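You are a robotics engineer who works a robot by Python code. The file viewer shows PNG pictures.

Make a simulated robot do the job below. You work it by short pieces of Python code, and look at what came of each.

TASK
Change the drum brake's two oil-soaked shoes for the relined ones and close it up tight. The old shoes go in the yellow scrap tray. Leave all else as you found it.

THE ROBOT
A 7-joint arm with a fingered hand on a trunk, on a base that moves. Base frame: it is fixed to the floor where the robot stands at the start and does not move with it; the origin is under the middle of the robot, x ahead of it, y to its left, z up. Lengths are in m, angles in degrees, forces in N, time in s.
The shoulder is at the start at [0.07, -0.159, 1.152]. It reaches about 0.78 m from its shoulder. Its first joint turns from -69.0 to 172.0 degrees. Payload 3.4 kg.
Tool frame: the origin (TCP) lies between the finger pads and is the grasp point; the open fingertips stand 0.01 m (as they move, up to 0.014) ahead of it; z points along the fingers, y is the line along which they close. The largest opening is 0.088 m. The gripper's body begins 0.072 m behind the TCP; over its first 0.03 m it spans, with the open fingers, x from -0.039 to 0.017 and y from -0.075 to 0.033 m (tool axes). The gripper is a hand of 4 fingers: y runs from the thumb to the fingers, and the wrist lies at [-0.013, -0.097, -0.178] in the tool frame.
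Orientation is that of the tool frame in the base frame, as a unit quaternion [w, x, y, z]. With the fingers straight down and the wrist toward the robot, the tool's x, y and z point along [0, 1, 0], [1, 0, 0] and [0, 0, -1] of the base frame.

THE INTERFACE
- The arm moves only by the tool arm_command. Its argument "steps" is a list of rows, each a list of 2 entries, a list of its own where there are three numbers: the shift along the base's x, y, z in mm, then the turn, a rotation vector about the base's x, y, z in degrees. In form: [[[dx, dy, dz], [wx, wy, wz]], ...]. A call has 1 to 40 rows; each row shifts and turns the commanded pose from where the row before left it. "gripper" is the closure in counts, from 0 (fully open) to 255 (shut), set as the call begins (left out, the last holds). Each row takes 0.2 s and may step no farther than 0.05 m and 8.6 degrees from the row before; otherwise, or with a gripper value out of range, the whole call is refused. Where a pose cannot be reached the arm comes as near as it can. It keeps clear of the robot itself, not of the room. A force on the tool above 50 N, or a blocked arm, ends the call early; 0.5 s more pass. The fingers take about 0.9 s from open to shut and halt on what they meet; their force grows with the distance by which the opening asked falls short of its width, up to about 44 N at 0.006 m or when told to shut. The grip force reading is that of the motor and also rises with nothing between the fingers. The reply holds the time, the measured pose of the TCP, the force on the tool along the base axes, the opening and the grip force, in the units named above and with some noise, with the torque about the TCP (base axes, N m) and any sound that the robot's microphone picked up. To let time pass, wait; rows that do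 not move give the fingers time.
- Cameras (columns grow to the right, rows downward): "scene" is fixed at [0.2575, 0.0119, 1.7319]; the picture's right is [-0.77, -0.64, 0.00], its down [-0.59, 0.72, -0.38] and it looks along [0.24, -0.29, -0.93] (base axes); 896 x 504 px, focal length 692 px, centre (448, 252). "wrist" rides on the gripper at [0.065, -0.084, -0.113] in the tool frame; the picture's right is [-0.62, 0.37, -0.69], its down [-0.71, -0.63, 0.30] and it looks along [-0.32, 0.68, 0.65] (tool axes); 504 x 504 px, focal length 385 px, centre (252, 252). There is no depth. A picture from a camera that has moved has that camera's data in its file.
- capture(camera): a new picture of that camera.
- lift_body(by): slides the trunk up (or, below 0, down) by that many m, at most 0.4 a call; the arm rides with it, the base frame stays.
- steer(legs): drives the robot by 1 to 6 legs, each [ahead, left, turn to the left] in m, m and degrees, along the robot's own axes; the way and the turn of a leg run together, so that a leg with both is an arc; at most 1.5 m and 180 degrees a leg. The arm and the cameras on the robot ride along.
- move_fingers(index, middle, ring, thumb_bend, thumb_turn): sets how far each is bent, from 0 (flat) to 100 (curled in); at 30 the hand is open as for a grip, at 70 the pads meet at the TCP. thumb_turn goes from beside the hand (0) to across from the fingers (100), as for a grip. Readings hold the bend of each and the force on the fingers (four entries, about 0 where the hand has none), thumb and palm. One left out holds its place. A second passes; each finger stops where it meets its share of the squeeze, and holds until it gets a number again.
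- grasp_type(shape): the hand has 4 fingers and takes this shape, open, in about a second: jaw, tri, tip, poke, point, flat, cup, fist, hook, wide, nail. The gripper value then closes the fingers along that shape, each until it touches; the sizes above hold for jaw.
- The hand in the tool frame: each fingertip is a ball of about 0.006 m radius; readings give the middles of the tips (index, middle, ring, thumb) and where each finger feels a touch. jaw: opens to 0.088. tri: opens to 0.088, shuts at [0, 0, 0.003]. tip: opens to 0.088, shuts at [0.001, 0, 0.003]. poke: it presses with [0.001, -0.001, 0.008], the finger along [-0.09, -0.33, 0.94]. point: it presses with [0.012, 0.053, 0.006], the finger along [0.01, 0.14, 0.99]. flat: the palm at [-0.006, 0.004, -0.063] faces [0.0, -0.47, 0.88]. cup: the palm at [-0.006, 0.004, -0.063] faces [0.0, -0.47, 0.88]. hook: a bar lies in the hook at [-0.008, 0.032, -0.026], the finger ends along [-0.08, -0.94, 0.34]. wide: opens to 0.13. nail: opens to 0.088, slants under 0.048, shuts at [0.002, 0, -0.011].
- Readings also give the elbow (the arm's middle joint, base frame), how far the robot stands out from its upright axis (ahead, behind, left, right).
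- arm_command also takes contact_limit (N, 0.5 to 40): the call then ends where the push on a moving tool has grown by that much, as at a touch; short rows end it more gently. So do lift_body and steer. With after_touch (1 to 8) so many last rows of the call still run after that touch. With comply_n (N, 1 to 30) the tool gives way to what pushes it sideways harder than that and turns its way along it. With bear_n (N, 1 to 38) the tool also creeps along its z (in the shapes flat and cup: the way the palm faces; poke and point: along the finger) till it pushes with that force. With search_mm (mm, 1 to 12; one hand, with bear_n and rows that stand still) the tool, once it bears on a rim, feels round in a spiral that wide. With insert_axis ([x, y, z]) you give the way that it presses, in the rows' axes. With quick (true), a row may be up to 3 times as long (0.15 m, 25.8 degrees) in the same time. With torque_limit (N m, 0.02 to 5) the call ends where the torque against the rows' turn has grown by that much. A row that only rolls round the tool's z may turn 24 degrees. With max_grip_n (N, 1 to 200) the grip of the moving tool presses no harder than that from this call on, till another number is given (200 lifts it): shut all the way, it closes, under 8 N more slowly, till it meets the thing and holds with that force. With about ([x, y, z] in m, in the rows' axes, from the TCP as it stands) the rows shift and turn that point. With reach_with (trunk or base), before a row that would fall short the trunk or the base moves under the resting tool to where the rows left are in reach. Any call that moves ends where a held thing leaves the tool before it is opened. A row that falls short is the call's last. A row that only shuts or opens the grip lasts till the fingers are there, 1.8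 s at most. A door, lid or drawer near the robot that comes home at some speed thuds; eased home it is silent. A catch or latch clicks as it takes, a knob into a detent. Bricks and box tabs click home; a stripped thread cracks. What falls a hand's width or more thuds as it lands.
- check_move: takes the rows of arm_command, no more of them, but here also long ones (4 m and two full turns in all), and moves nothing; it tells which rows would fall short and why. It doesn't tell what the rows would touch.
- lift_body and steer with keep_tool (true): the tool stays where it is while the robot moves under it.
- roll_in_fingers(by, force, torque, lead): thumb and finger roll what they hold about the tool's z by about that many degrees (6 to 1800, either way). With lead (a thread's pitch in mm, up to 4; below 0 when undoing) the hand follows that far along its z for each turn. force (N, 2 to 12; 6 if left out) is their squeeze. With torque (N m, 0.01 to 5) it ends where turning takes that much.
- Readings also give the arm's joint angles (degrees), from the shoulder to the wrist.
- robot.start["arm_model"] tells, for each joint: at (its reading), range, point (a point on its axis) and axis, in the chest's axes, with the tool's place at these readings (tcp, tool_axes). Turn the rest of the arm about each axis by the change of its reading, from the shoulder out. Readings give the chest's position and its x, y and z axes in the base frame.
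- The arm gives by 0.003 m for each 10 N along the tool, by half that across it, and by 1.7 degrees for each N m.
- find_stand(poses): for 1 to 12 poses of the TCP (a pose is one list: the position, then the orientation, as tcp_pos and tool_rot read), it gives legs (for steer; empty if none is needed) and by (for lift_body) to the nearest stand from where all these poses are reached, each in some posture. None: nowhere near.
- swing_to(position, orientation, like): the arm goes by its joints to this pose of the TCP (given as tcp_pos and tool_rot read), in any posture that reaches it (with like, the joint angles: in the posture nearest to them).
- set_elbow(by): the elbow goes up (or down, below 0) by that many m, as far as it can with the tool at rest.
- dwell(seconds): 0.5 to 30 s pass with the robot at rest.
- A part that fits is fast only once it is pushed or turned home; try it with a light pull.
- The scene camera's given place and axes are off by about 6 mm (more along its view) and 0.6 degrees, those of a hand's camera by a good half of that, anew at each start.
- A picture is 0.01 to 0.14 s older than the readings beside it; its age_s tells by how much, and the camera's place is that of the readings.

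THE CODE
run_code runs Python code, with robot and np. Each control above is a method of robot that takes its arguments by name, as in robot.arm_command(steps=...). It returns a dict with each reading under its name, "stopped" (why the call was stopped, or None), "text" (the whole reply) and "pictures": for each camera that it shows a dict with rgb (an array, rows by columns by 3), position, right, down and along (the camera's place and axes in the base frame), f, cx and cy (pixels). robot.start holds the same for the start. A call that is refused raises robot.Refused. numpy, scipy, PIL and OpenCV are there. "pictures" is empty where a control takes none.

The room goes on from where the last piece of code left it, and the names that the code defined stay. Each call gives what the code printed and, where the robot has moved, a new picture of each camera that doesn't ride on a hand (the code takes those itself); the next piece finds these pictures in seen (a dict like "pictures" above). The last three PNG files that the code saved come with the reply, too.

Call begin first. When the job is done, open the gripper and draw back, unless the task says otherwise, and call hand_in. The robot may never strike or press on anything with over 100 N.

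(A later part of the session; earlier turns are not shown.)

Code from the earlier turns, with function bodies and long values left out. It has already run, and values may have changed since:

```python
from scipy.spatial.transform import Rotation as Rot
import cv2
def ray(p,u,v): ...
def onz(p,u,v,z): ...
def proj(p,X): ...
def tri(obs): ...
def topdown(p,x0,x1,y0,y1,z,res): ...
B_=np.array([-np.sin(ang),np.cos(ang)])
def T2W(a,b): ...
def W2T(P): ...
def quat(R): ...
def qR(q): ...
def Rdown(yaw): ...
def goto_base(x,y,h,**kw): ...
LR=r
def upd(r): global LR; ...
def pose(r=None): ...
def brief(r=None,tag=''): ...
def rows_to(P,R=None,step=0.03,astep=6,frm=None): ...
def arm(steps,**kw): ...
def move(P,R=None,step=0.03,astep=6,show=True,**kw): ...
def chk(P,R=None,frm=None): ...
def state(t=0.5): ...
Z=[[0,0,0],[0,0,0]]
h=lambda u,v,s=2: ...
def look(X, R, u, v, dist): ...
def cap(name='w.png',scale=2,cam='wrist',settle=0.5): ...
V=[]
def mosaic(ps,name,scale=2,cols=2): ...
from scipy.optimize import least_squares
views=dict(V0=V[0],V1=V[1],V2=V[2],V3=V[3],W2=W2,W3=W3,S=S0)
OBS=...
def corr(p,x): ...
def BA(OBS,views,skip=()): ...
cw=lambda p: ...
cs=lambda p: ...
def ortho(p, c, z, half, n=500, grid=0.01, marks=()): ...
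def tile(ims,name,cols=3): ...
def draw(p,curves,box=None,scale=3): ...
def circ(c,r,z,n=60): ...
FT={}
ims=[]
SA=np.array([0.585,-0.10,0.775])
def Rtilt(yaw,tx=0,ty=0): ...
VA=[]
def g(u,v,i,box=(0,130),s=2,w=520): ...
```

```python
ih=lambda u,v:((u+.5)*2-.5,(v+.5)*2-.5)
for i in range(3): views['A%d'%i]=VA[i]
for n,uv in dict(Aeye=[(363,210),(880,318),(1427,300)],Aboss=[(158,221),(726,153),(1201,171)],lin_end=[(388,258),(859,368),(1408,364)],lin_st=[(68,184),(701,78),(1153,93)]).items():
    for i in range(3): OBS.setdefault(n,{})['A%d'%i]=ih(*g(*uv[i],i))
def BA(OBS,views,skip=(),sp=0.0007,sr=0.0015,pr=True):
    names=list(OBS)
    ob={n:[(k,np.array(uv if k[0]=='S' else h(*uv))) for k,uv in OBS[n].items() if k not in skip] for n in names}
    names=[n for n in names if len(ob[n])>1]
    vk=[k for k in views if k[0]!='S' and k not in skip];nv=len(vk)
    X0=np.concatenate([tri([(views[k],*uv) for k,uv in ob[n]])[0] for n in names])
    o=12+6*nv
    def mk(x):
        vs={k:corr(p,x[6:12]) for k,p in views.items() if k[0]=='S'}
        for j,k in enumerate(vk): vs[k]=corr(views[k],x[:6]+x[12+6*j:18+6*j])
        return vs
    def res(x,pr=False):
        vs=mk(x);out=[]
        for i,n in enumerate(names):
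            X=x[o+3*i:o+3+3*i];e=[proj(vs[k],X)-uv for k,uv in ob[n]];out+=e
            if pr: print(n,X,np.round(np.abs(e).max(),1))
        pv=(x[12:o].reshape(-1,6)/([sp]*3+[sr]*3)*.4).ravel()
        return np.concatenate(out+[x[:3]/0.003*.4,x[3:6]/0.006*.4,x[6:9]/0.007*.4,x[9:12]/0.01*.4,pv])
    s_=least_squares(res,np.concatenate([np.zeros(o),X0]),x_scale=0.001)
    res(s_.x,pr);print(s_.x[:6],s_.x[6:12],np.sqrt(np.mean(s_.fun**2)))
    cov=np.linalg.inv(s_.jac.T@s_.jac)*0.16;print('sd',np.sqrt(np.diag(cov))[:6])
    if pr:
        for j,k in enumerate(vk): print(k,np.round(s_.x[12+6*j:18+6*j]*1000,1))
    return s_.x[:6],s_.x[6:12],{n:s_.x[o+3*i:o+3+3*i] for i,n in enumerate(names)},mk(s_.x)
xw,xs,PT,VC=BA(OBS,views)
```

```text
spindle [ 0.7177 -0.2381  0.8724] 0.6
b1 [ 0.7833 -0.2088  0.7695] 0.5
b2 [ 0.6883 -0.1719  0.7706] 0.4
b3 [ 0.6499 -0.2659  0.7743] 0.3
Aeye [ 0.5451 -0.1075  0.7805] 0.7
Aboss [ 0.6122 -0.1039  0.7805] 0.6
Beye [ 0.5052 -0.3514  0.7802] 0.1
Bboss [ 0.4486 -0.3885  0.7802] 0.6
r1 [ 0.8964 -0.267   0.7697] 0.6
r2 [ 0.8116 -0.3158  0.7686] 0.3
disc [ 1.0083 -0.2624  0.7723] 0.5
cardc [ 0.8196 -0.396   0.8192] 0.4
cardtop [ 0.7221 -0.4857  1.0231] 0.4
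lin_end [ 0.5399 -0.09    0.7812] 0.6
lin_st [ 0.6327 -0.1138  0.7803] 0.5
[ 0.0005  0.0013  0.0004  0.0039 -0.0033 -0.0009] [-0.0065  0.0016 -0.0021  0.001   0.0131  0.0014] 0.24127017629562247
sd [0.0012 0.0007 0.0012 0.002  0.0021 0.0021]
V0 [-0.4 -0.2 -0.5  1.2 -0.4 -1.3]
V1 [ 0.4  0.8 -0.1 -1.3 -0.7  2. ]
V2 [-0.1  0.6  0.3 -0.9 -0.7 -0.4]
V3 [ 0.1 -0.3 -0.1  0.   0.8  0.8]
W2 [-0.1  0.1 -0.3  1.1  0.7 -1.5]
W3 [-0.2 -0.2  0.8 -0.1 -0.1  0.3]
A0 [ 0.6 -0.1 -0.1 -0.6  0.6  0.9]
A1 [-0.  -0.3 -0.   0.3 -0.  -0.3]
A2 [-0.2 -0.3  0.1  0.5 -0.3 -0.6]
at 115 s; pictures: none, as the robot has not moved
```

```python
SP=np.array([0.718,-0.2377,0.874])
r=move([0.58,-0.10,0.95],Rdown(-111))
r=arm([Z],gripper=240)
Q=SP[:2]+0.04*B_
r=move([Q[0],Q[1],0.93],Rdown(-111))
r=move([Q[0],Q[1],0.865],Rdown(-111))
r=move([Q[0],Q[1],0.835],None,step=0.001,contact_limit=2.5)
print(r['text'])
r=state(1);brief()
pT=cap('w.png')
r=move(pose()[0]+[0,0,0.06])
```

```text
stop: None | P [ 0.5763 -0.0977  0.9493] yaw -111.0 z [-0.001 -0.004 -1.   ] F [-1.4, 0.1, 0.3] M [0.0, 0.0, -0.01] gap 0.0823 gf 0.0 t 118.8 
 stop: None | P [ 0.7342 -0.1998  0.9302] yaw -110.9 z [ 0. -0. -1.] F [-0.1, 0.3, 0.4] M [0.0, -0.01, -0.03] gap 0.0051 gf 0.0 t 123.1 
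 stop: None | P [ 0.7337 -0.2027  0.8671] yaw -110.9 z [ 0. -0. -1.] F [0.2, -0.4, 1.0] M [-0.02, 0.0, 0.0] gap 0.0051 gf 0.1 t 124.3 
 stop: stopped in row 14: the force on the tool changed by as much as was asked; the commanded pose now lies on the row's line, as far along as the tool got | P [ 0.732  -0.2     0.8535] yaw -110.9 z [-0.002 -0.002 -1.   ] F [0.7, 1.1, 1.6] M [-0.05, 0.02, 0.03] gap 0.0061 gf 0.0 t 127.6 
time_s: 127.6
tcp_pos: [0.732, -0.2, 0.8535]
tool_rot: [0.001, 0.983, -0.181, -0.001]
force: [0.7, 1.1, 1.6]
moment: [-0.05, 0.02, 0.03]
finger_gap: 0.0061
grasp_force: 0.0
shape: tip
bend: [68.0, 93.0, 95.0, 67.0, 100.0]
finger forces: [1.7, 1.0, 0.1, 0.1, 0.0, 0.0]
fingertips: [[0.0, 0.0085, 0.0029], [-0.0066, -0.0032, -0.0401], [-0.0215, -0.0059, -0.0457], [0.0, -0.0084, 0.0019]]
touch: [[0.0011, 0.0207, -0.0079], [-0.0072, 0.0303, -0.0224], -, -]
joint angles: [129.3, -10.5, 17.6, 112.8, 41.0, 26.4, -27.2]
elbow: [0.7242, 0.006, 1.3028]
joints allow a turn about the tool's z of: [10.0, -220.0]
trunk travel left (down, up): [-0.774, 0.066]
robot x, y, heading: [0.9321, 0.2494, -111.7]
stands out: [0.523, 0.259, 0.265, 0.251]
chest position: [0.9283, 0.246, 1.1509]
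chest axes: [[-0.3674, -0.9301, -0.0001], [0.9301, -0.3674, 0.0005], [-0.0005, 0.0001, 1.0]]
stopped in row 14: the force on the tool changed by as much as was asked; the commanded pose now lies on the row's line, as far along as the tool got
 stop: None | P [ 0.7319 -0.2001  0.8536] yaw -110.9 z [-0.002 -0.002 -1.   ] F [0.8, 3.0, 1.9] M [-0.05, 0.04, -0.02] gap 0.0043 gf 0.1 t 128.6 
 stop: None | P [ 0.7316 -0.2026  0.9134] yaw -110.9 z [ 0. -0. -1.] F [0.2, -0.3, -0.4] M [0.0, -0.01, -0.02] gap 0.0063 gf 0.1 t 130.1
at 130 s; pictures: scene, w.png
```

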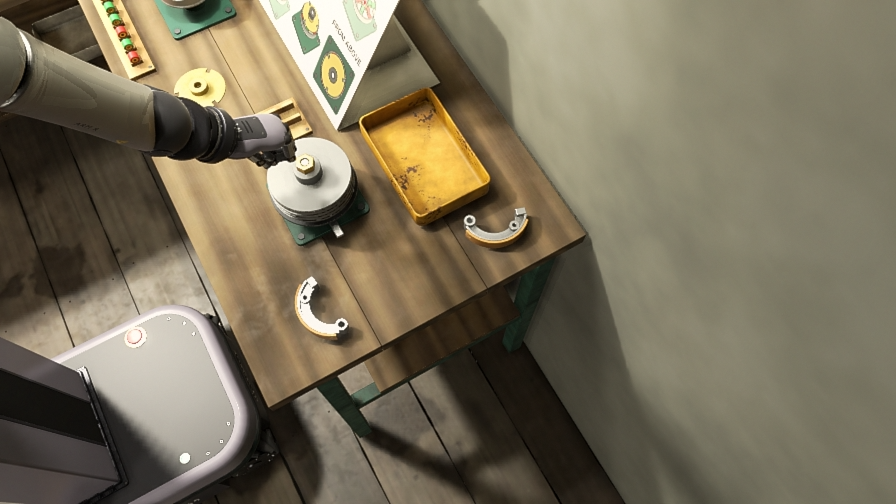

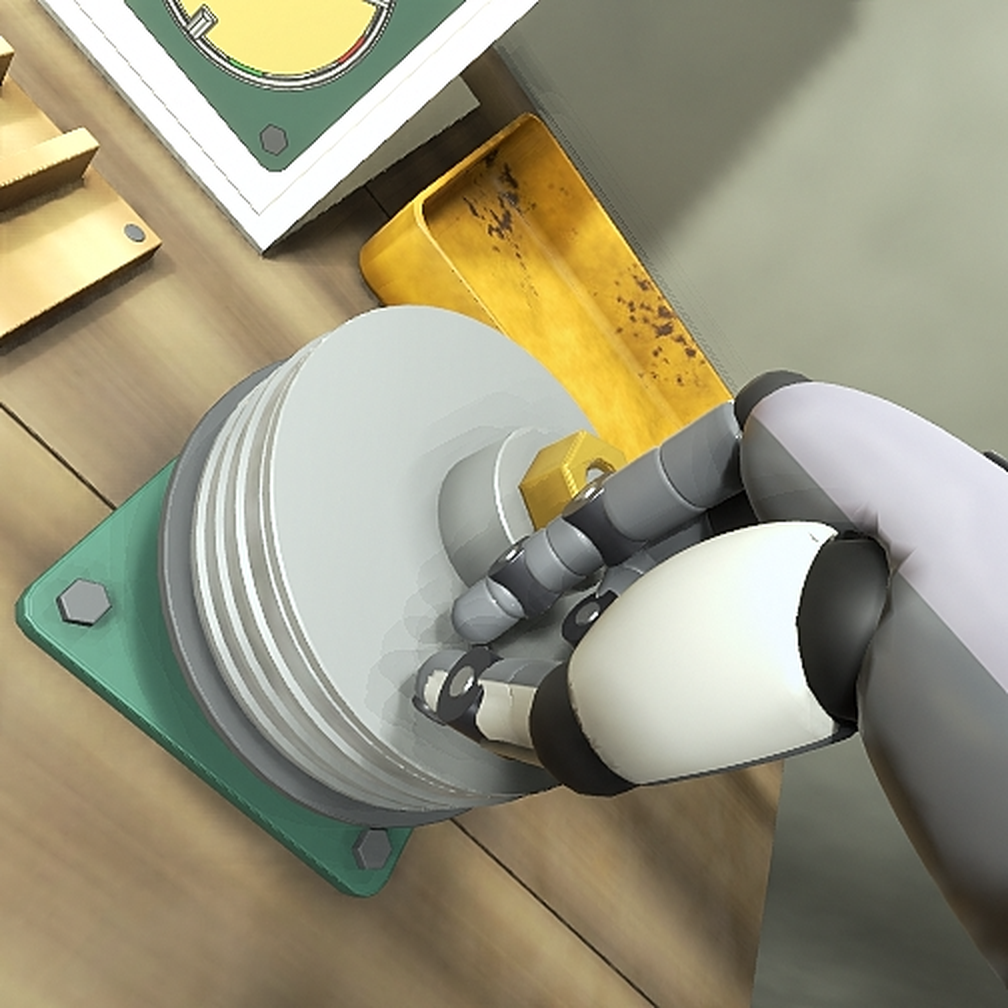

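```python
CAM=np.array([0.0652,-0.0840,-0.1123])
Rc0=np.mean([p['R'].T@np.stack([p['right'],p['down'],p['along']],1) for p in V+VA],0);u_,_,vt=np.linalg.svd(Rc0);Rc0=u_@vt
def tcp_from_cam(p):
    R=np.stack([p['right'],p['down'],p['along']],1)@Rc0.T
    return p['position']-R@CAM,R
c=np.zeros(3);L=[]
for i,d in enumerate([[0,0,0],[0,0,10],[0,0,-10],[10,0,0],[-10,0,0],[0,10,0],[0,-10,0],[1,0,0],[-1,0,0],[0,0,20],[0,0,-20]]):
    r=arm([[d,[0,0,0]]]);c+=np.array(d)/1000
    P1=pose()[0]
    p=cap(None)
    im=p['rgb'].astype(float);yel=(im[...,0]-im[...,2]>60)
    gi=cv2.cvtColor(p['rgb'],cv2.COLOR_RGB2GRAY).astype(np.float32)[180:330,120:250]
    if i==0: g0=gi
    print(d,(P1-c)*1000,(p['P']-c)*1000,(tcp_from_cam(p)[0]-c)*1000,np.round(cv2.phaseCorrelate(g0.copy(),gi.copy(),cv2.createHanningWindow(gi.shape[::-1],cv2.CV_32F))[0],2),LR['tool_rot'])
```

```text
[0, 0, 0] [ 731.7 -202.6  913.6] [ 731.8 -202.6  913.3] [ 731.3372 -201.4816  912.2125] [0.5 0. ] [0.0, 0.983, -0.181, 0.0]
[0, 0, 10] [ 731.8 -201.6  915.4] [ 731.8 -201.8  915.4] [ 732.3704 -201.9032  914.2118] [-10.77   4.94] [0.0, 0.983, -0.181, 0.0]
[0, 0, -10] [ 732.7 -202.   914.1] [ 732.7 -201.8  914.4] [ 731.1727 -201.3645  914.9549] [ 0.24 -0.83] [0.0, 0.983, -0.181, 0.0]
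[10, 0, 0] [ 731.7 -200.7  914.2] [ 731.8 -200.5  914.3] [ 730.3484 -201.3799  912.9005] [14.72  6.25] [0.0, 0.983, -0.181, 0.0]
[-10, 0, 0] [ 730.7 -200.1  913.2] [ 730.6 -200.4  913.3] [ 730.5062 -200.5174  913.7803] [ 1.16 -1.45] [0.0, 0.983, -0.181, 0.0]
[0, 10, 0] [ 731.4 -199.8  914.4] [ 731.6 -199.8  914.2] [ 731.8158 -201.3296  914.193 ] [  3.62 -18.03] [0.0, 0.983, -0.181, 0.0]
[0, -10, 0] [ 731.1 -201.5  913.9] [ 731.1 -201.4  913.9] [ 730.3655 -200.799   913.2305] [ 0.29 -2.39] [0.0, 0.983, -0.181, 0.0]
[1, 0, 0] [ 731.2 -201.1  913.5] [ 731.3 -201.2  913.6] [ 730.371  -201.3379  914.3111] [ 0.57 -0.76] [0.0, 0.983, -0.181, 0.0]
[-1, 0, 0] [ 730.9 -201.3  913.6] [ 730.9 -201.2  913.5] [ 730.3847 -200.5095  913.3014] [-0.32 -2.87] [0.0, 0.983, -0.181, 0.0]
[0, 0, 20] [ 730.9 -203.1  914. ] [ 730.4 -203.1  914.4] [ 730.6897 -200.8112  913.8817] [-22.6    8.67] [0.0, 0.983, -0.181, 0.0]
[0, 0, -20] [ 730.2 -201.2  914.3] [ 731.2 -201.6  913.1] [ 731.2236 -201.2131  913.523 ] [ 0.19 -2.09] [0.0, 0.983, -0.181, 0.0]
at 144 s; pictures: scene
```

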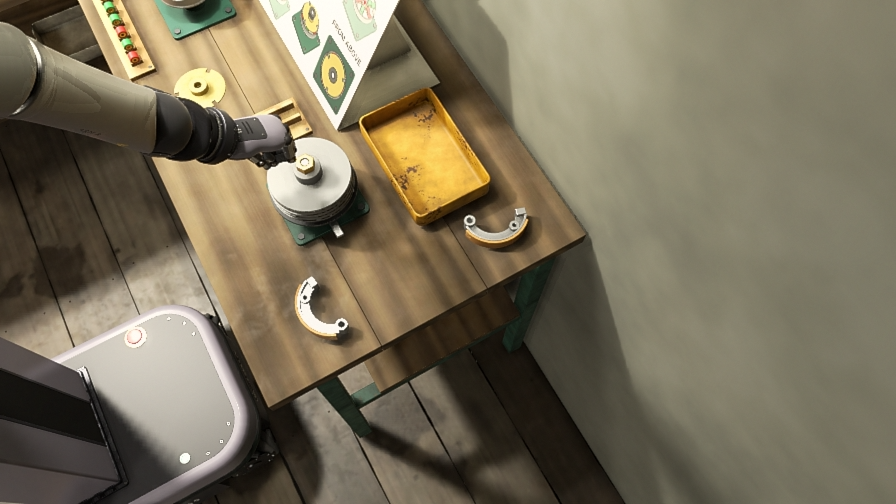

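```python
EP,ER=pose()
def _fuse(P,R,gain):
    global EP,ER
    EP=EP+gain*(P-EP);ER=Rot.from_rotvec(gain*Rot.from_matrix(R@ER.T).as_rotvec()).as_matrix()@ER
def arm(steps,**kw):
    global EP,ER
    r=upd(robot.arm_command(steps=steps,**kw))
    P,R=pose(r)
    if r['stopped'] or any(k in kw for k in('bear_n','comply_n','about')): EP,ER=P,R
    else:
        L=0
        for d,w in steps:
            EP=EP+np.array(d)/1000;ER=Rot.from_rotvec(w,degrees=True).as_matrix()@ER;L+=np.linalg.norm(d)+2*np.linalg.norm(w)
        _fuse(P,R,1.0 if np.linalg.norm(P-EP)>0.005 else (0.5 if L>40 else 0.3 if L>0 else 0))
    return r
def sync():
    global EP,ER
    EP,ER=pose()
def rows_to(P,R=None,step=0.03,astep=6,frm=None):
    P0,R0=frm or (EP,ER)
    d=np.array(P)-P0
    w=np.zeros(3) if R is None else Rot.from_matrix(R@R0.T).as_rotvec(degrees=True)
    n=int(max(1,np.ceil(np.linalg.norm(d)/step),np.ceil(np.linalg.norm(w)/astep)))
    return [[[float(x) for x in d/n*1000],[float(x) for x in w/n]]]*n
def rel(d,**kw): return move(EP+np.array(d)/1000,None,**kw)
def grip(g,n=2,**kw):
    r=arm([Z]*n,gripper=int(g),**kw);r=state(0.5);return r
def g_for(gap): return int(np.clip(round(255-gap/0.088*255),0,255))
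def fing(r=None):
    r=r or LR
    print('   gap',r['finger_gap'],'gf',r['grasp_force'],'ff',r['finger forces'],'tips',r['fingertips'],'touch',r.get('touch'))
r=grip(g_for(0.040))
r=move([SP[0],SP[1],0.92],Rdown(-81))
r=move([SP[0],SP[1],0.888],Rdown(-81),step=0.01)
print(r['text'])
p=cap(None)
draw(cw(p),[circ(SP,0.006,0.874),EP,np.array([EP,EP-[0,0,0.014]])],(100,200,400,480),3).save('w.png')
```

```text
stop: None | P [ 0.7179 -0.2381  0.9207] yaw -81.3 z [-0.008 -0.003 -1.   ] F [0.2, 0.1, -0.2] M [-0.02, -0.04, 0.02] gap 0.0393 gf 0.0 t 147.8 
 stop: None | P [ 0.7196 -0.237   0.8889] yaw -81.2 z [-0.004  0.006 -1.   ] F [0.0, 0.8, -0.1] M [0.01, 0.02, 0.0] gap 0.0393 gf 0.0 t 149.1 
time_s: 149.1
tcp_pos: [0.7196, -0.237, 0.8889]
tool_rot: [-0.003, 0.997, 0.077, -0.002]
force: [0.0, 0.8, -0.1]
moment: [0.01, 0.02, 0.0]
finger_gap: 0.0393
grasp_force: 0.0
shape: tip
bend: [51.0, 93.0, 95.0, 53.0, 100.0]
finger forces: [0.0, 0.1, 0.0, 0.1, 0.1, 0.0]
fingertips: [[0.0005, 0.0262, 0.0031], [-0.0066, -0.0027, -0.0397], [-0.0215, -0.0059, -0.0457], [-0.0002, -0.0265, 0.002]]
joint angles: [128.2, 6.2, 20.0, 104.2, 22.8, 7.8, -51.8]
elbow: [0.6505, 0.0272, 1.3029]
joints allow a turn about the tool's z of: [30.0, -130.0]
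trunk travel left (down, up): [-0.774, 0.066]
robot x, y, heading: [0.9321, 0.2494, -111.7]
stands out: [0.571, 0.259, 0.265, 0.251]
chest position: [0.9277, 0.2457, 1.1512]
chest axes: [[-0.3674, -0.93, -0.0008], [0.93, -0.3674, 0.0008], [-0.001, -0.0005, 1.0]]
at 150 s; pictures: scene, w.png
```

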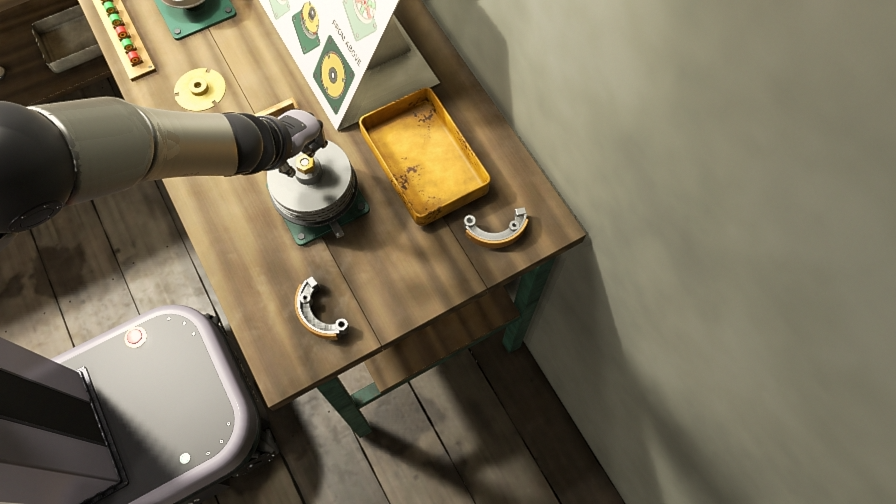

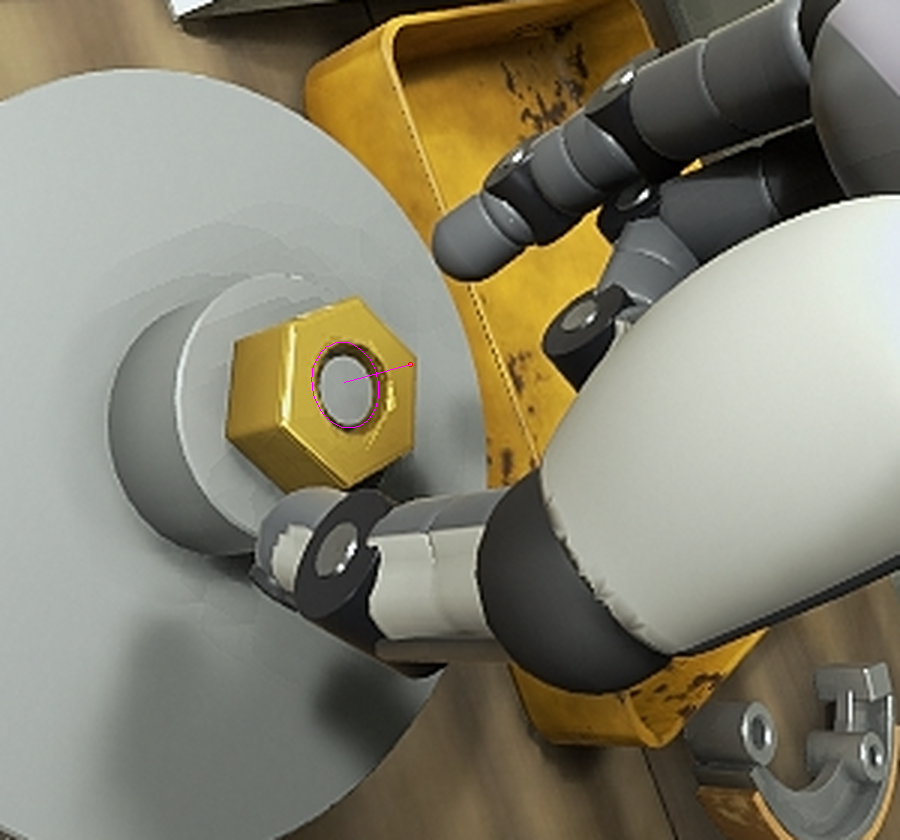

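```python
r=move([SP[0],SP[1],0.8725],Rdown(-81),step=0.003,contact_limit=3)
r=grip(255,max_grip_n=6);brief();fing()
p=cap(None)
draw(cw(p),[],(100,200,400,480),3).save('w.png')
```

```text
stop: None | P [ 0.7186 -0.2374  0.8719] yaw -81.2 z [-0.004  0.006 -1.   ] F [-0.3, -0.1, -0.1] M [-0.06, -0.03, 0.04] gap 0.0393 gf 0.1 t 151.3 
 stop: None | P [ 0.7188 -0.2378  0.8717] yaw -81.2 z [-0.004  0.006 -1.   ] F [-1.4, -2.2, 0.6] M [0.0, 0.01, -0.03] gap 0.0195 gf 5.8 t 153.8 
   gap 0.0195 gf 5.8 ff [6.9, 0.1, 0.0, 0.0, 5.1, 0.1] tips [[0.0001, 0.0164, 0.0031], [-0.0071, -0.0021, -0.049], [-0.0208, -0.0045, -0.0537], [-0.0001, -0.0154, 0.0023]] touch [[-0.0002, 0.0117, 0.003], None, None, [0.0003, -0.0119, 0.002]]
at 154 s; pictures: scene, w.png
```

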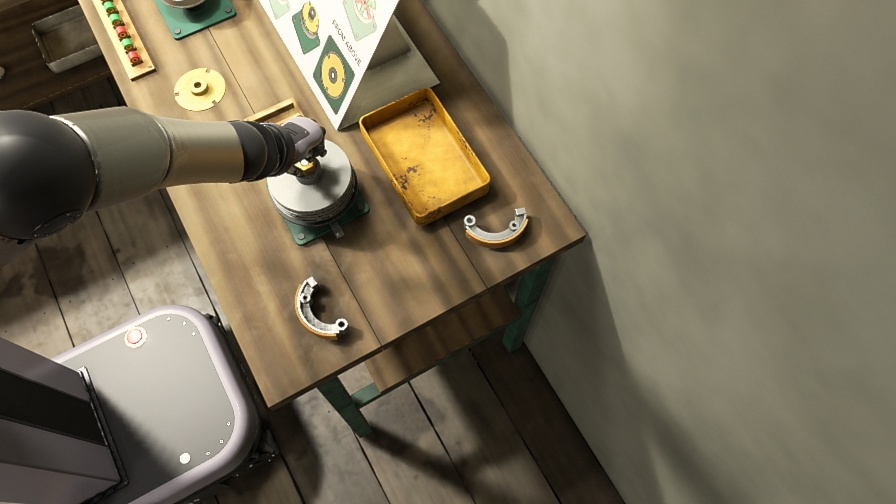

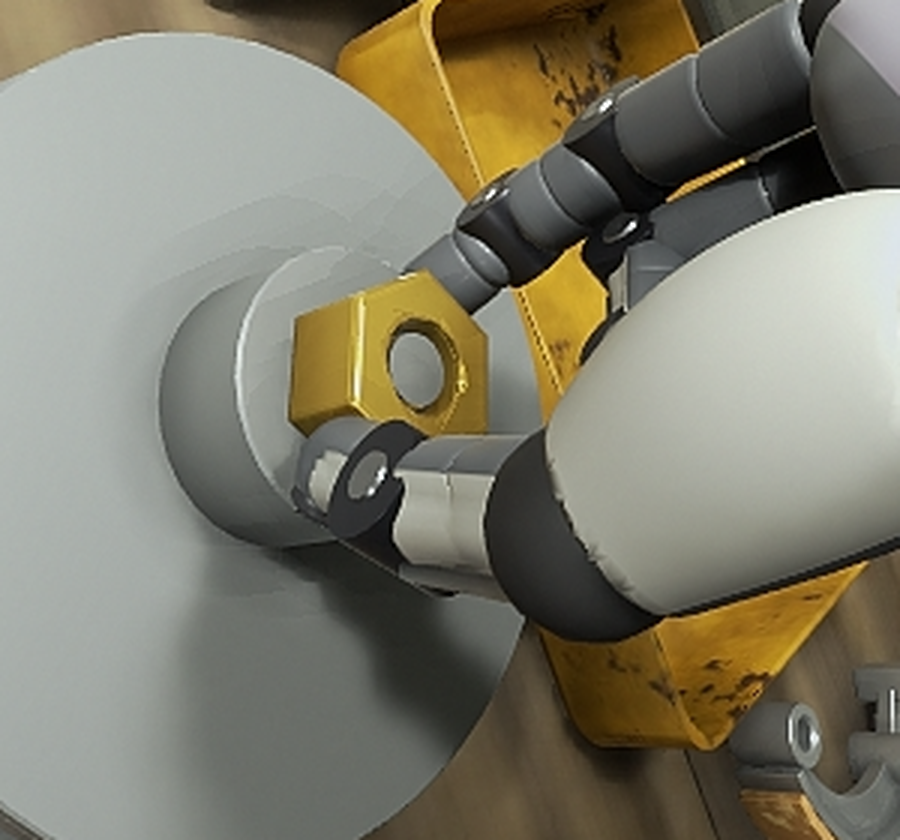

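```python
r=arm([Z],max_grip_n=200,gripper=g_for(0.028))
r=upd(robot.roll_in_fingers(by=-90,force=10,lead=-1.5));sync();print(r['text'])
p=cap(None)
tile([draw(cw(p),[],(140,240,300,400),3),ortho(cw(p),SP,0.875,0.025,480,0.005)],'w.png')
```

```text
time_s: 164.3
tcp_pos: [0.7184, -0.2374, 0.8726]
tool_rot: [-0.001, 0.649, 0.76, 0.001]
force: [-1.4, -0.2, -0.2]
mean force: [-0.03, 0.02, 0.21]
moment: [0.04, -0.04, -0.01]
finger_gap: 0.0309
grasp_force: 0.1
shape: tip
bend: [56.0, 93.0, 95.0, 57.0, 100.0]
finger forces: [0.1, 0.1, 0.1, 0.0, 0.1, 0.1]
fingertips: [[0.0, 0.0212, 0.0036], [-0.0077, -0.0025, -0.0403], [-0.0208, -0.0052, -0.0473], [-0.0006, -0.0202, 0.0029]]
joint angles: [99.7, 14.6, 45.3, 57.5, -15.5, -68.0, -107.9]
elbow: [0.607, 0.0038, 1.1748]
trunk travel left (down, up): [-0.774, 0.066]
robot x, y, heading: [0.9321, 0.2494, -111.7]
stands out: [0.636, 0.259, 0.265, 0.287]
chest position: [0.9288, 0.2446, 1.1474]
chest axes: [[-0.3674, -0.93, -0.0011], [0.93, -0.3674, 0.0008], [-0.0012, -0.0007, 1.0]]
fingers rolled: -90.0
strokes: 2
at 165 s; pictures: scene, w.png
```

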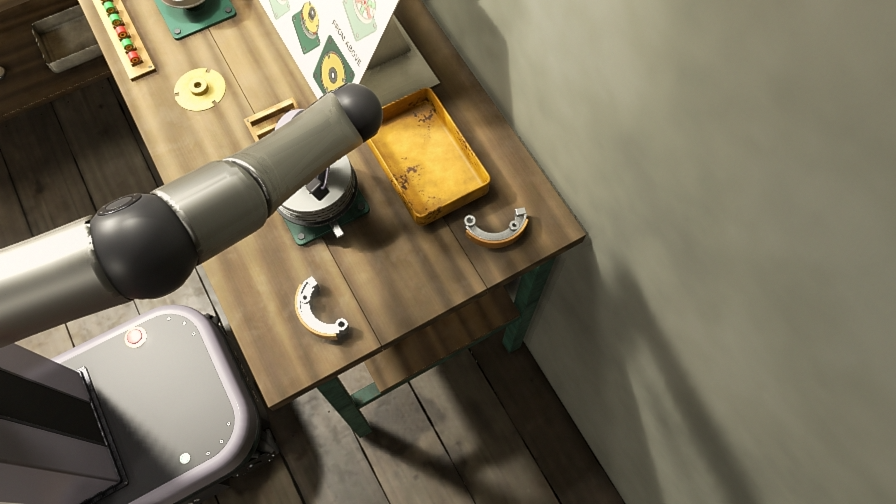

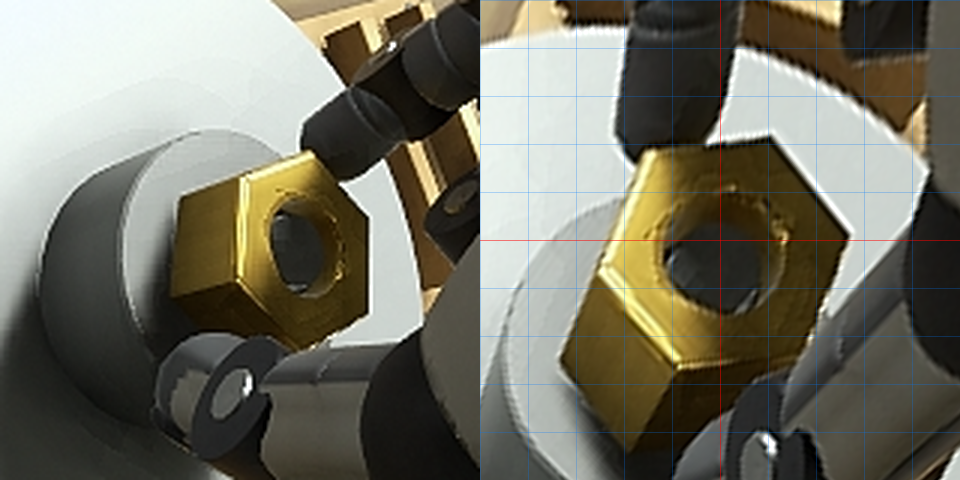

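```python
r=grip(g_for(0.042))
r=move([SP[0],SP[1],0.8735],Rdown(-81),astep=8)
p=cap(None);print(LR['joint angles'])
def hexa(c,af,z,a0):
    t=np.radians(a0+60*np.arange(7));r=af/np.sqrt(3);return np.stack([c[0]+r*np.cos(t),c[1]+r*np.sin(t),np.full(7,z)],1)
tile([draw(cw(p),[],(140,240,300,400),3),ortho(cw(p),SP,0.875,0.025,480,0.005)],'w.png')
```

```text
stop: None | P [ 0.717  -0.2364  0.8752] yaw -81.2 z [ 0.    -0.004 -1.   ] F [0.4, -0.3, -0.3] M [-0.05, -0.02, 0.03] gap 0.0406 gf 0.0 t 169.1 
[126.3, 6.1, 19.5, 103.7, 13.2, 9.2, -43.0]
at 170 s; pictures: scene, w.png
```

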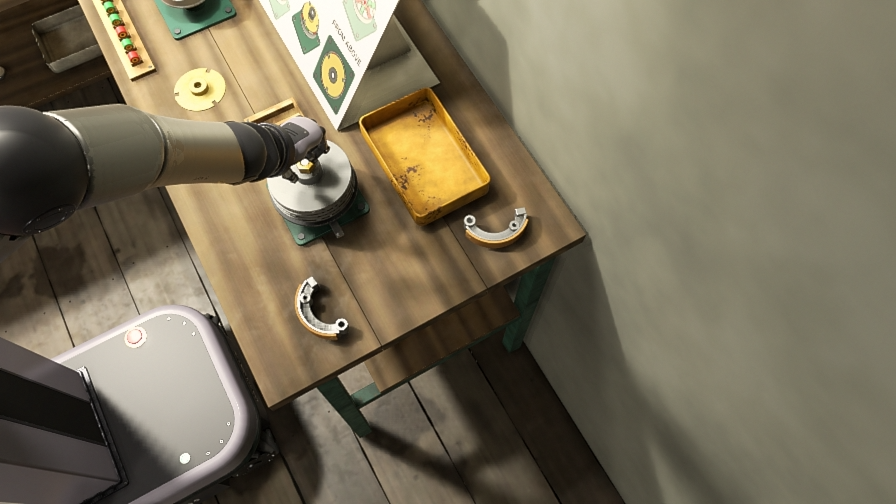

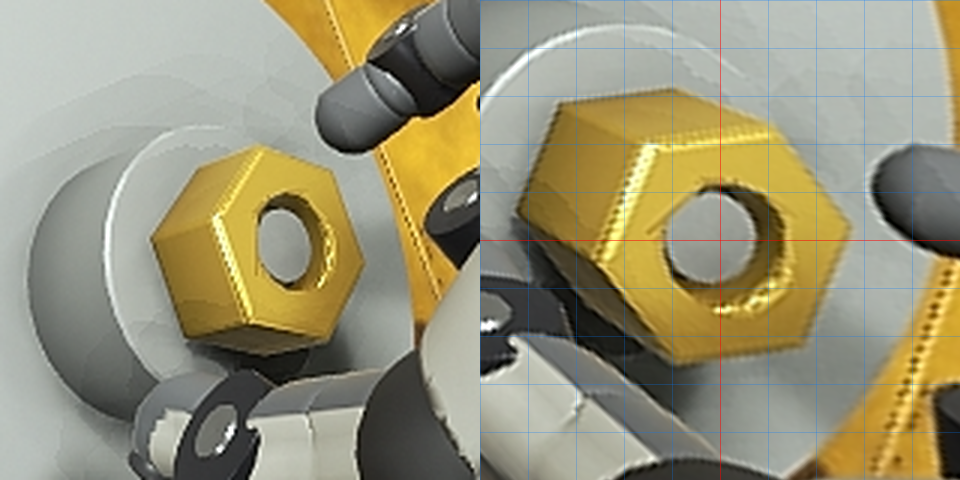

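```python
chk([SP[0],SP[1],0.8735],Rdown(-171))
NC=np.array([0.7180,-0.2378]);zn=0.8730;turned=90
def meanF(t=0.6):
    r=state(t);return np.array(r.get('mean force',r['force']))
def undo_stroke(y0=-171,dy=120,pitch=3.0):
    global zn,turned
    r=move([NC[0],NC[1],zn],Rdown(y0),astep=8.5,show=False)
    f0=meanF()
    r=grip(255,max_grip_n=10);f1=meanF()-f0;t=r.get('touch');gp=r['finger_gap']
    n=int(dy/8)
    r=arm([[[0,0,pitch*dy/360/n],[0,0,dy/n]]]*n,torque_limit=0.4)
    if r['stopped']: brief();return 'stop'
    zn+=pitch*dy/360/1000;turned+=dy
    f2=meanF()-f0;m=LR['moment']
    r=arm([[[0,0,0.75],[0,0,0]]]*2);f3=meanF()-f0
    print(turned,'z %.4f'%zn,'gap',gp,LR['finger_gap'],'f grip',f1,'turned',f2,'pull',f3,m,t)
    if f3[2]>-1.2: return 'free?'
    r=arm([[[0,0,-1.5],[0,0,0]]])
    grip(g_for(0.040))
for i in range(3):
    st=undo_stroke()
    if st: print(st);break
p=cap(None)
tile([draw(cw(p),[],(140,240,300,400),3),ortho(cw(p),SP,0.875,0.025,480,0.005)],'w.png')
```

```text
every row is in reach
fingertips at the last pose, as now bent (base frame): [[0.691, -0.242, 0.87], [0.72, -0.23, 0.913], [0.72, -0.216, 0.92], [0.744, -0.232, 0.87]]
210 z 0.8740 gap 0.0182 0.0172 f grip [ 0.27  0.02 -0.01] turned [ 3.15 -2.49 -0.39] pull [ 3.06 -2.21 -2.47] [-0.01, -0.07, 0.0] [[0.0001, 0.0105, 0.0036], None, None, [0.0003, -0.0133, 0.0035]]
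330 z 0.8750 gap 0.0156 0.0168 f grip [-2.54 -0.07  0.23] turned [ 1.92 -4.13 -0.71] pull [ 2.44 -2.41 -2.61] [-0.08, -0.02, -0.04] [[0.0009, 0.0102, 0.0041], None, None, [0.0008, -0.0138, 0.0025]]
450 z 0.8760 gap 0.0163 0.0156 f grip [-1.56  0.96 -0.23] turned [ 0.94 -6.38 -0.06] pull [ 0.69 -5.78 -3.27] [-0.06, 0.0, -0.03] [[0.0006, 0.0115, 0.0043], None, None, [0.0002, -0.0137, 0.0036]]
at 216 s; pictures: scene, w.png
```

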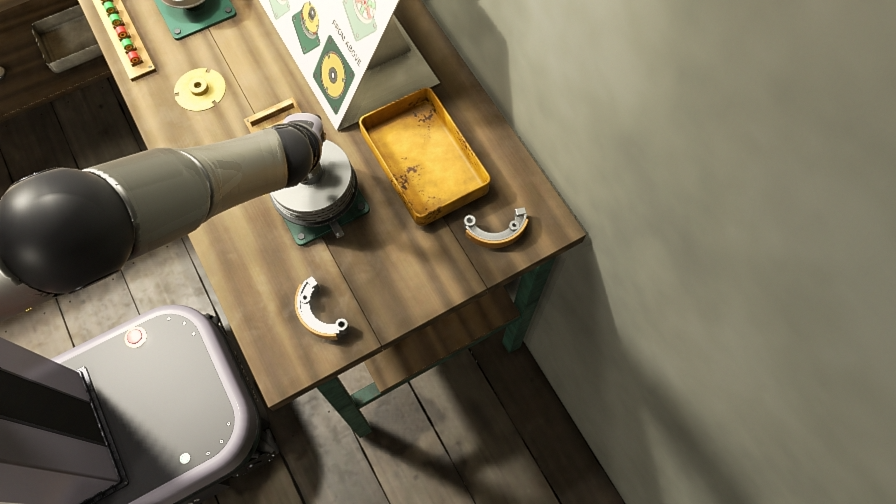

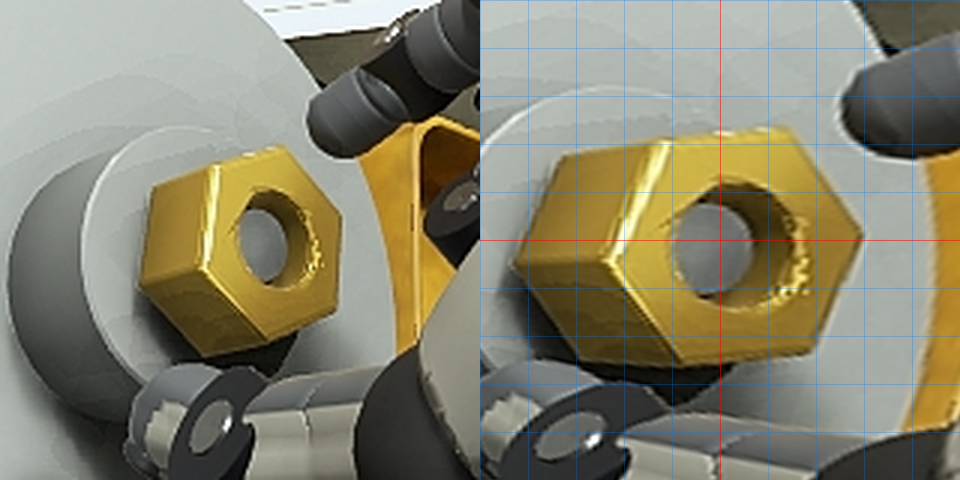

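```python
NC=np.array([0.7179,-0.2383]);zn=0.8750
ims=[]
for i in range(6):
    st=undo_stroke(pitch=2.0)
    if st: print(st);break
    if i in(2,5):
        p=cap(None);ims+=[draw(cw(p),[],(140,240,300,400),3),ortho(cw(p),SP,0.875,0.025,480,0.005)]
if st:
    p=cap(None);ims+=[draw(cw(p),[],(140,240,300,400),3),ortho(cw(p),SP,0.875,0.025,480,0.005)]
tile(ims,'w.png',2)
```

```text
570 z 0.8757 gap 0.0193 0.0189 f grip [-1.97 -0.63  0.39] turned [-0.1  -5.55  0.37] pull [-0.9  -4.99 -1.71] [-0.03, -0.03, -0.02] [[-0.0001, 0.0121, 0.0028], None, None, [-0.0004, -0.0115, 0.0024]]
690 z 0.8763 gap 0.0228 0.023 f grip [-0.38  0.63 -0.29] turned [-1.89 -2.98 -0.37] pull [-2.48 -1.78 -1.44] [-0.03, -0.02, -0.07] [[0.0003, 0.0125, 0.0028], None, None, [0.0004, -0.0103, 0.0015]]
810 z 0.8770 gap 0.0196 0.0194 f grip [-1.43 -0.06  0.16] turned [2.16 0.28 0.18] pull [ 1.76 -0.1  -2.01] [0.0, -0.01, 0.01] [[-0.0011, 0.0119, 0.0027], None, None, [0.0003, -0.0116, 0.0016]]
930 z 0.8777 gap 0.0183 0.0184 f grip [-2.34  0.05  0.05] turned [ 1.03 -1.88  1.27] pull [ 1.78 -0.12 -2.47] [-0.03, -0.02, 0.02] [[-0.0008, 0.0124, 0.0042], None, None, [0.0, -0.012, 0.0017]]
1050 z 0.8783 gap 0.0176 0.0181 f grip [-1.37 -0.65 -0.29] turned [ 2.3  -1.29 -0.05] pull [ 1.53 -0.5  -2.1 ] [-0.03, -0.01, -0.04] [[-0.0001, 0.0126, 0.0041], None, None, [-0.0004, -0.0122, 0.0016]]
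1170 z 0.8790 gap 0.015 0.0158 f grip [-2.49  0.31  0.11] turned [ 2.3  -3.01  0.36] pull [ 1.28 -1.17 -1.52] [-0.03, 0.01, 0.0] [[-0.0001, 0.0112, 0.0039], None, None, [-0.0003, -0.0134, 0.0034]]
at 307 s; pictures: scene, w.png
```

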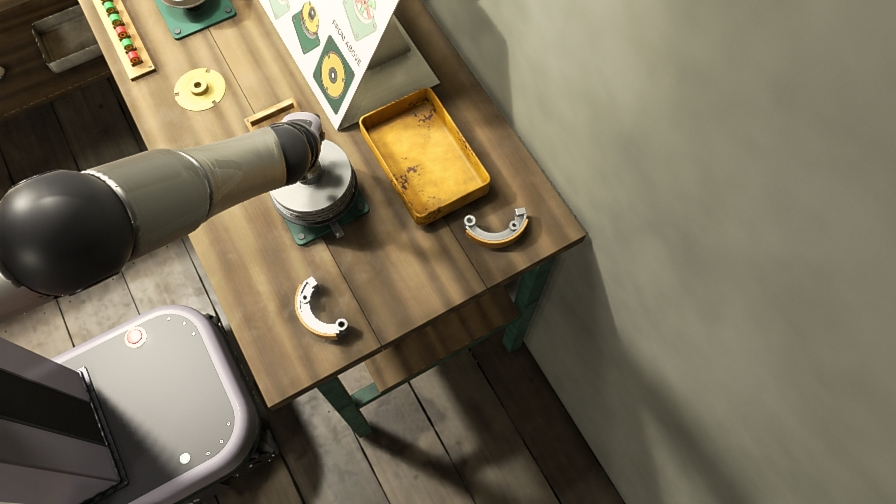

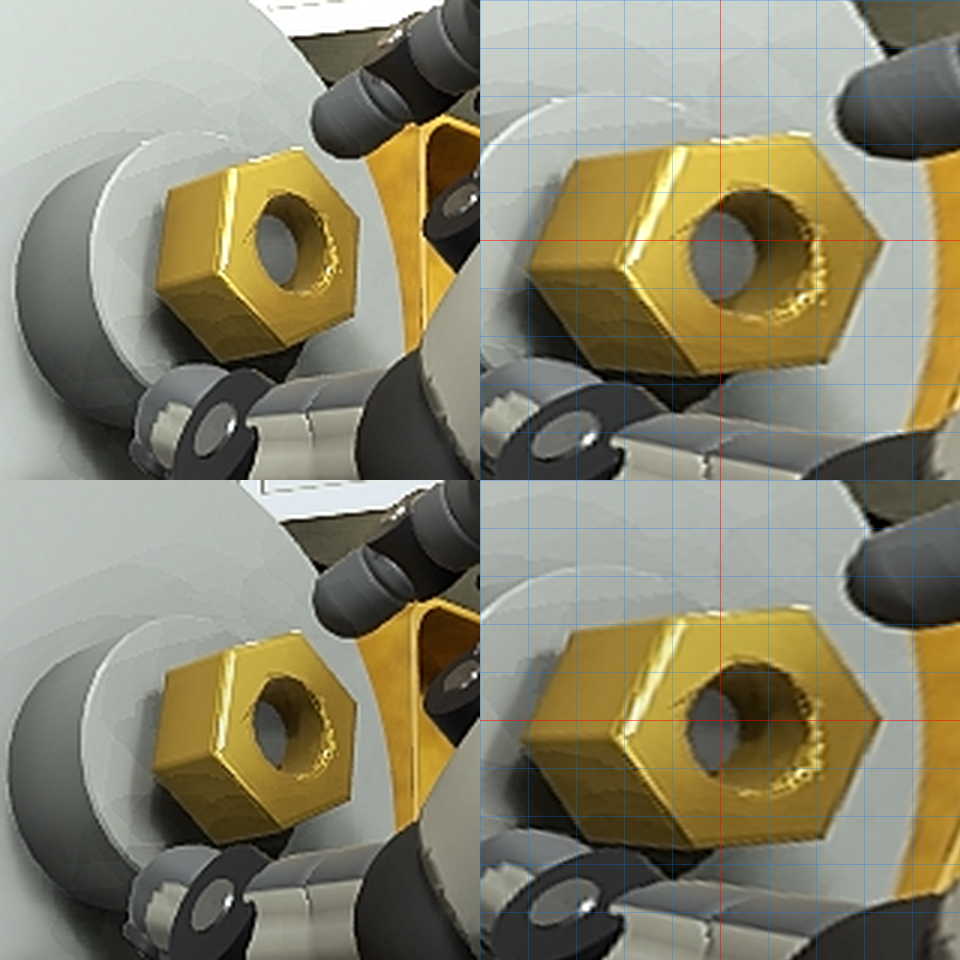

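```python
NC=np.array([0.7178,-0.2381]);zn=0.8776
ims=[]
for i in range(9):
    st=undo_stroke(pitch=1.5)
    if st: print(st);break
p=cap(None);ims+=[draw(cw(p),[],(140,240,300,400),3),ortho(cw(p),SP,0.875,0.025,480,0.005)]
tile(ims,'w.png',2)
```

```text
1290 z 0.8781 gap 0.0196 0.02 f grip [ 1.18  1.56 -0.14] turned [ 1.09 -0.36  1.63] pull [ 1.16 -0.09 -1.57] [-0.05, -0.02, -0.06] [[0.0003, 0.0119, 0.0026], None, None, [-0.0002, -0.0125, 0.003]]
1410 z 0.8786 gap 0.0203 0.0194 f grip [-0.58  0.15  0.13] turned [ 1.33  0.45 -0.13] pull [ 1.16  0.32 -2.07] [-0.03, -0.03, -0.01] [[0.0006, 0.0112, 0.0035], None, None, [0.0001, -0.0128, 0.0017]]
1530 z 0.8791 gap 0.0187 0.0185 f grip [-2.11  1.01  0.25] turned [-0.56 -2.49  0.39] pull [-0.83 -1.6   0.  ] [-0.03, 0.04, -0.01] [[0.0008, 0.0118, 0.0038], None, None, [0.0005, -0.0126, 0.0013]]
free?
at 351 s; pictures: scene, w.png
```

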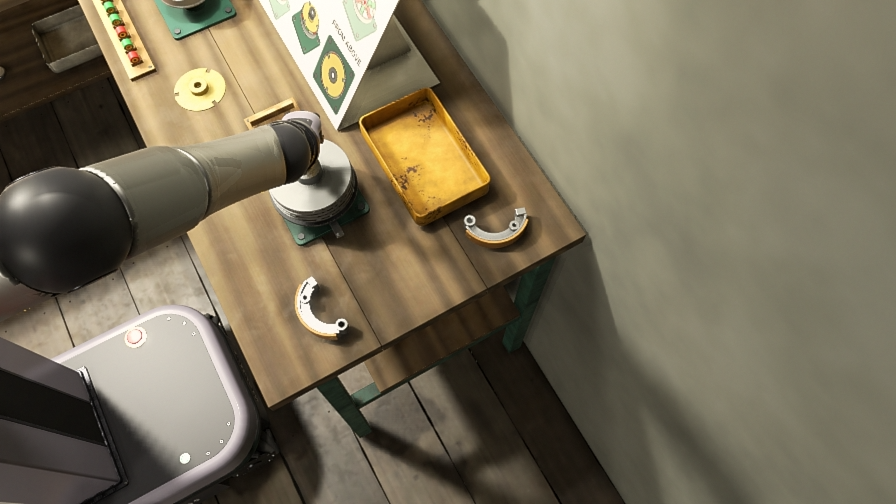

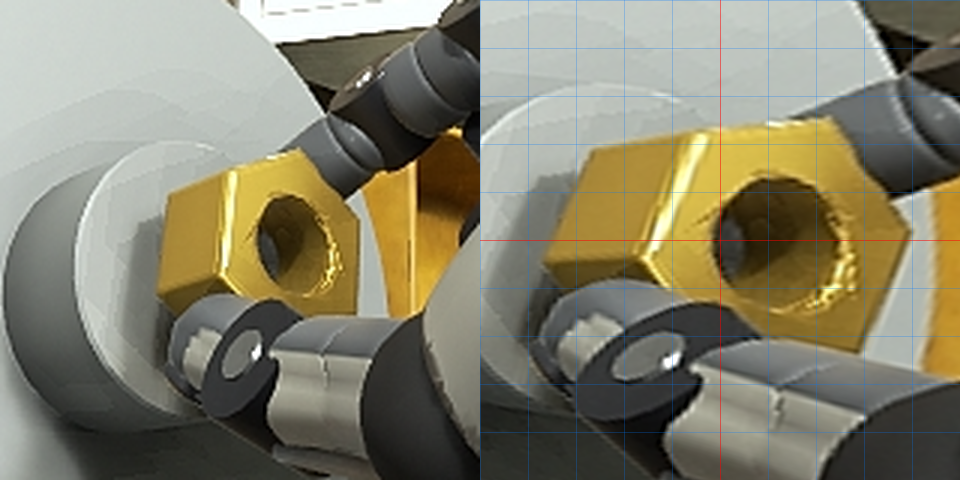

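```python
r=rel([0,0,14],step=0.001,contact_limit=3);fing()
p1=cap(None)
if not r['stopped']:
    r=rel([0,0,25],step=0.006)
p=cap(None)
tile([draw(cw(q),[],(120,240,320,420),3) for q in(p1,p)],'w.png',2)
pNutHeld=p
```

```text
stop: None | P [ 0.7193 -0.2375  0.8938] yaw -51.0 z [-0.003  0.003 -1.   ] F [0.0, 0.3, -0.9] M [-0.04, -0.01, 0.01] gap 0.0184 gf 10.1 t 354.5 
   gap 0.0184 gf 10.1 ff [9.7, 0.0, 0.0, 0.0, 9.5, 0.1] tips [[0.001, 0.0154, 0.004], [-0.0073, -0.0018, -0.049], [-0.0206, -0.0038, -0.0557], [0.002, -0.0161, 0.0018]] touch [[0.0015, 0.012, 0.0039], None, None, [0.0, -0.0127, 0.0021]]
 stop: None | P [ 0.718  -0.238   0.9197] yaw -51.0 z [-0.003  0.001 -1.   ] F [0.1, -0.2, -0.5] M [0.0, 0.02, -0.02] gap 0.0184 gf 9.9 t 356.4
at 357 s; pictures: scene, w.png
```

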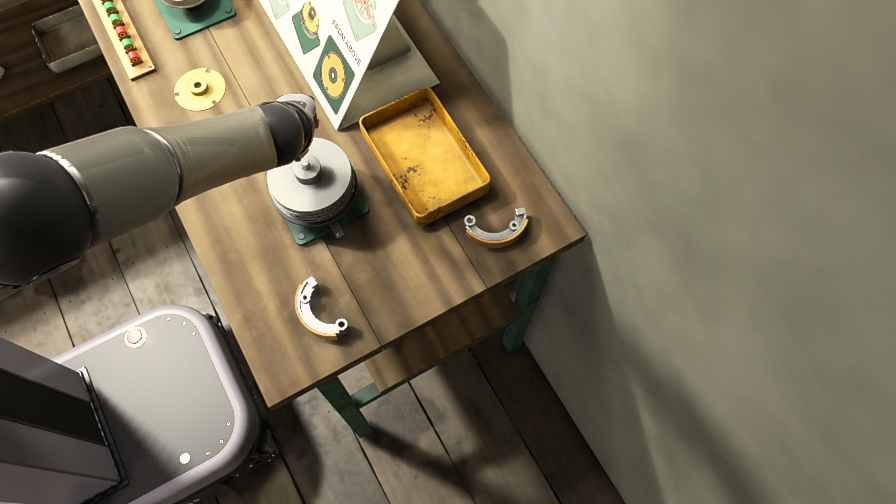

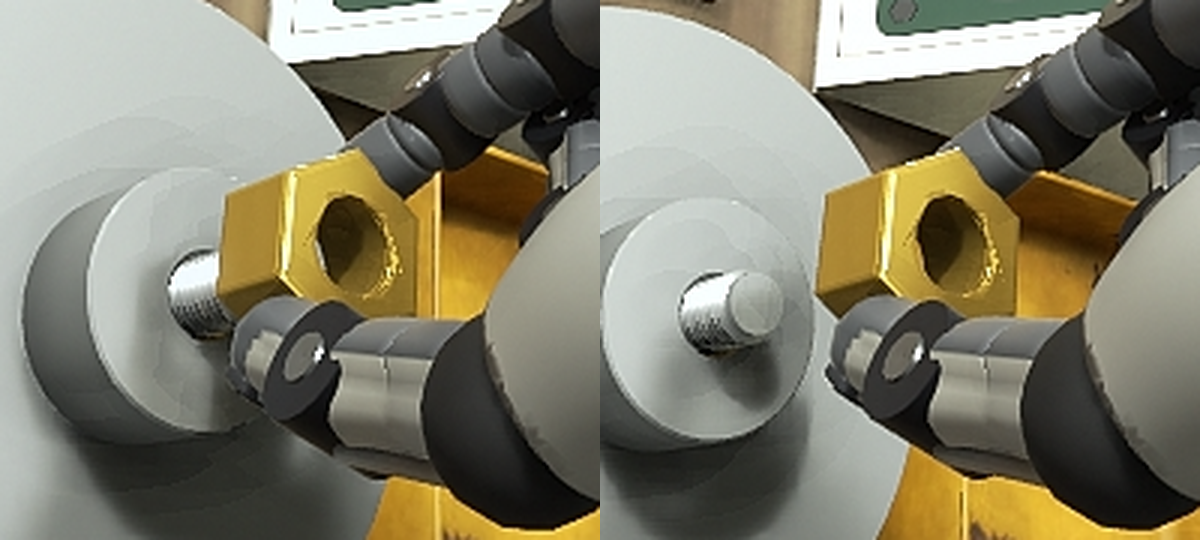

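```python
NUTP=T2W(0.37,-0.075);print(NUTP)
r=move([NUTP[0],NUTP[1],0.92],Rdown(-111),step=0.02)
r=move([NUTP[0],NUTP[1],0.785],Rdown(-111),step=0.02)
r=rel([0,0,-22],step=0.001,contact_limit=2.5);fing()
p1=cap(None);print(EP)
tile([draw(cw(q),[],(120,240,320,420),3) for q in(p1,)],'w.png',2)
```

```text
[ 0.8715 -0.1606]
 stop: None | P [ 0.8719 -0.162   0.9189] yaw -110.9 z [-0.003 -0.006 -1.   ] F [1.4, -0.2, -0.3] M [0.0, -0.02, -0.01] gap 0.0184 gf 10.4 t 359.5 
 stop: None | P [ 0.8725 -0.1607  0.785 ] yaw -110.8 z [-0.005 -0.003 -1.   ] F [0.0, 0.2, -0.5] M [-0.04, 0.01, -0.02] gap 0.0184 gf 9.6 t 362.2 
 stop: stopped in row 15: the force on the tool changed by as much as was asked; the commanded pose now lies on the row's line, as far along as the tool got | P [ 0.8727 -0.1607  0.7724] yaw -110.8 z [-0.005 -0.003 -1.   ] F [0.0, -0.1, 0.3] M [-0.02, 0.04, -0.01] gap 0.0184 gf 10.3 t 365.6 
   gap 0.0184 gf 10.3 ff [9.3, 0.0, 0.0, 0.0, 9.1, 0.0] tips [[0.0007, 0.0141, 0.0042], [-0.0073, -0.0018, -0.049], [-0.0206, -0.0038, -0.0557], [0.002, -0.0161, 0.0018]] touch [[0.0006, 0.0123, 0.0038], None, None, [0.0012, -0.0134, 0.0019]]
[ 0.8727 -0.1607  0.7724]
at 366 s; pictures: scene, w.png
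```

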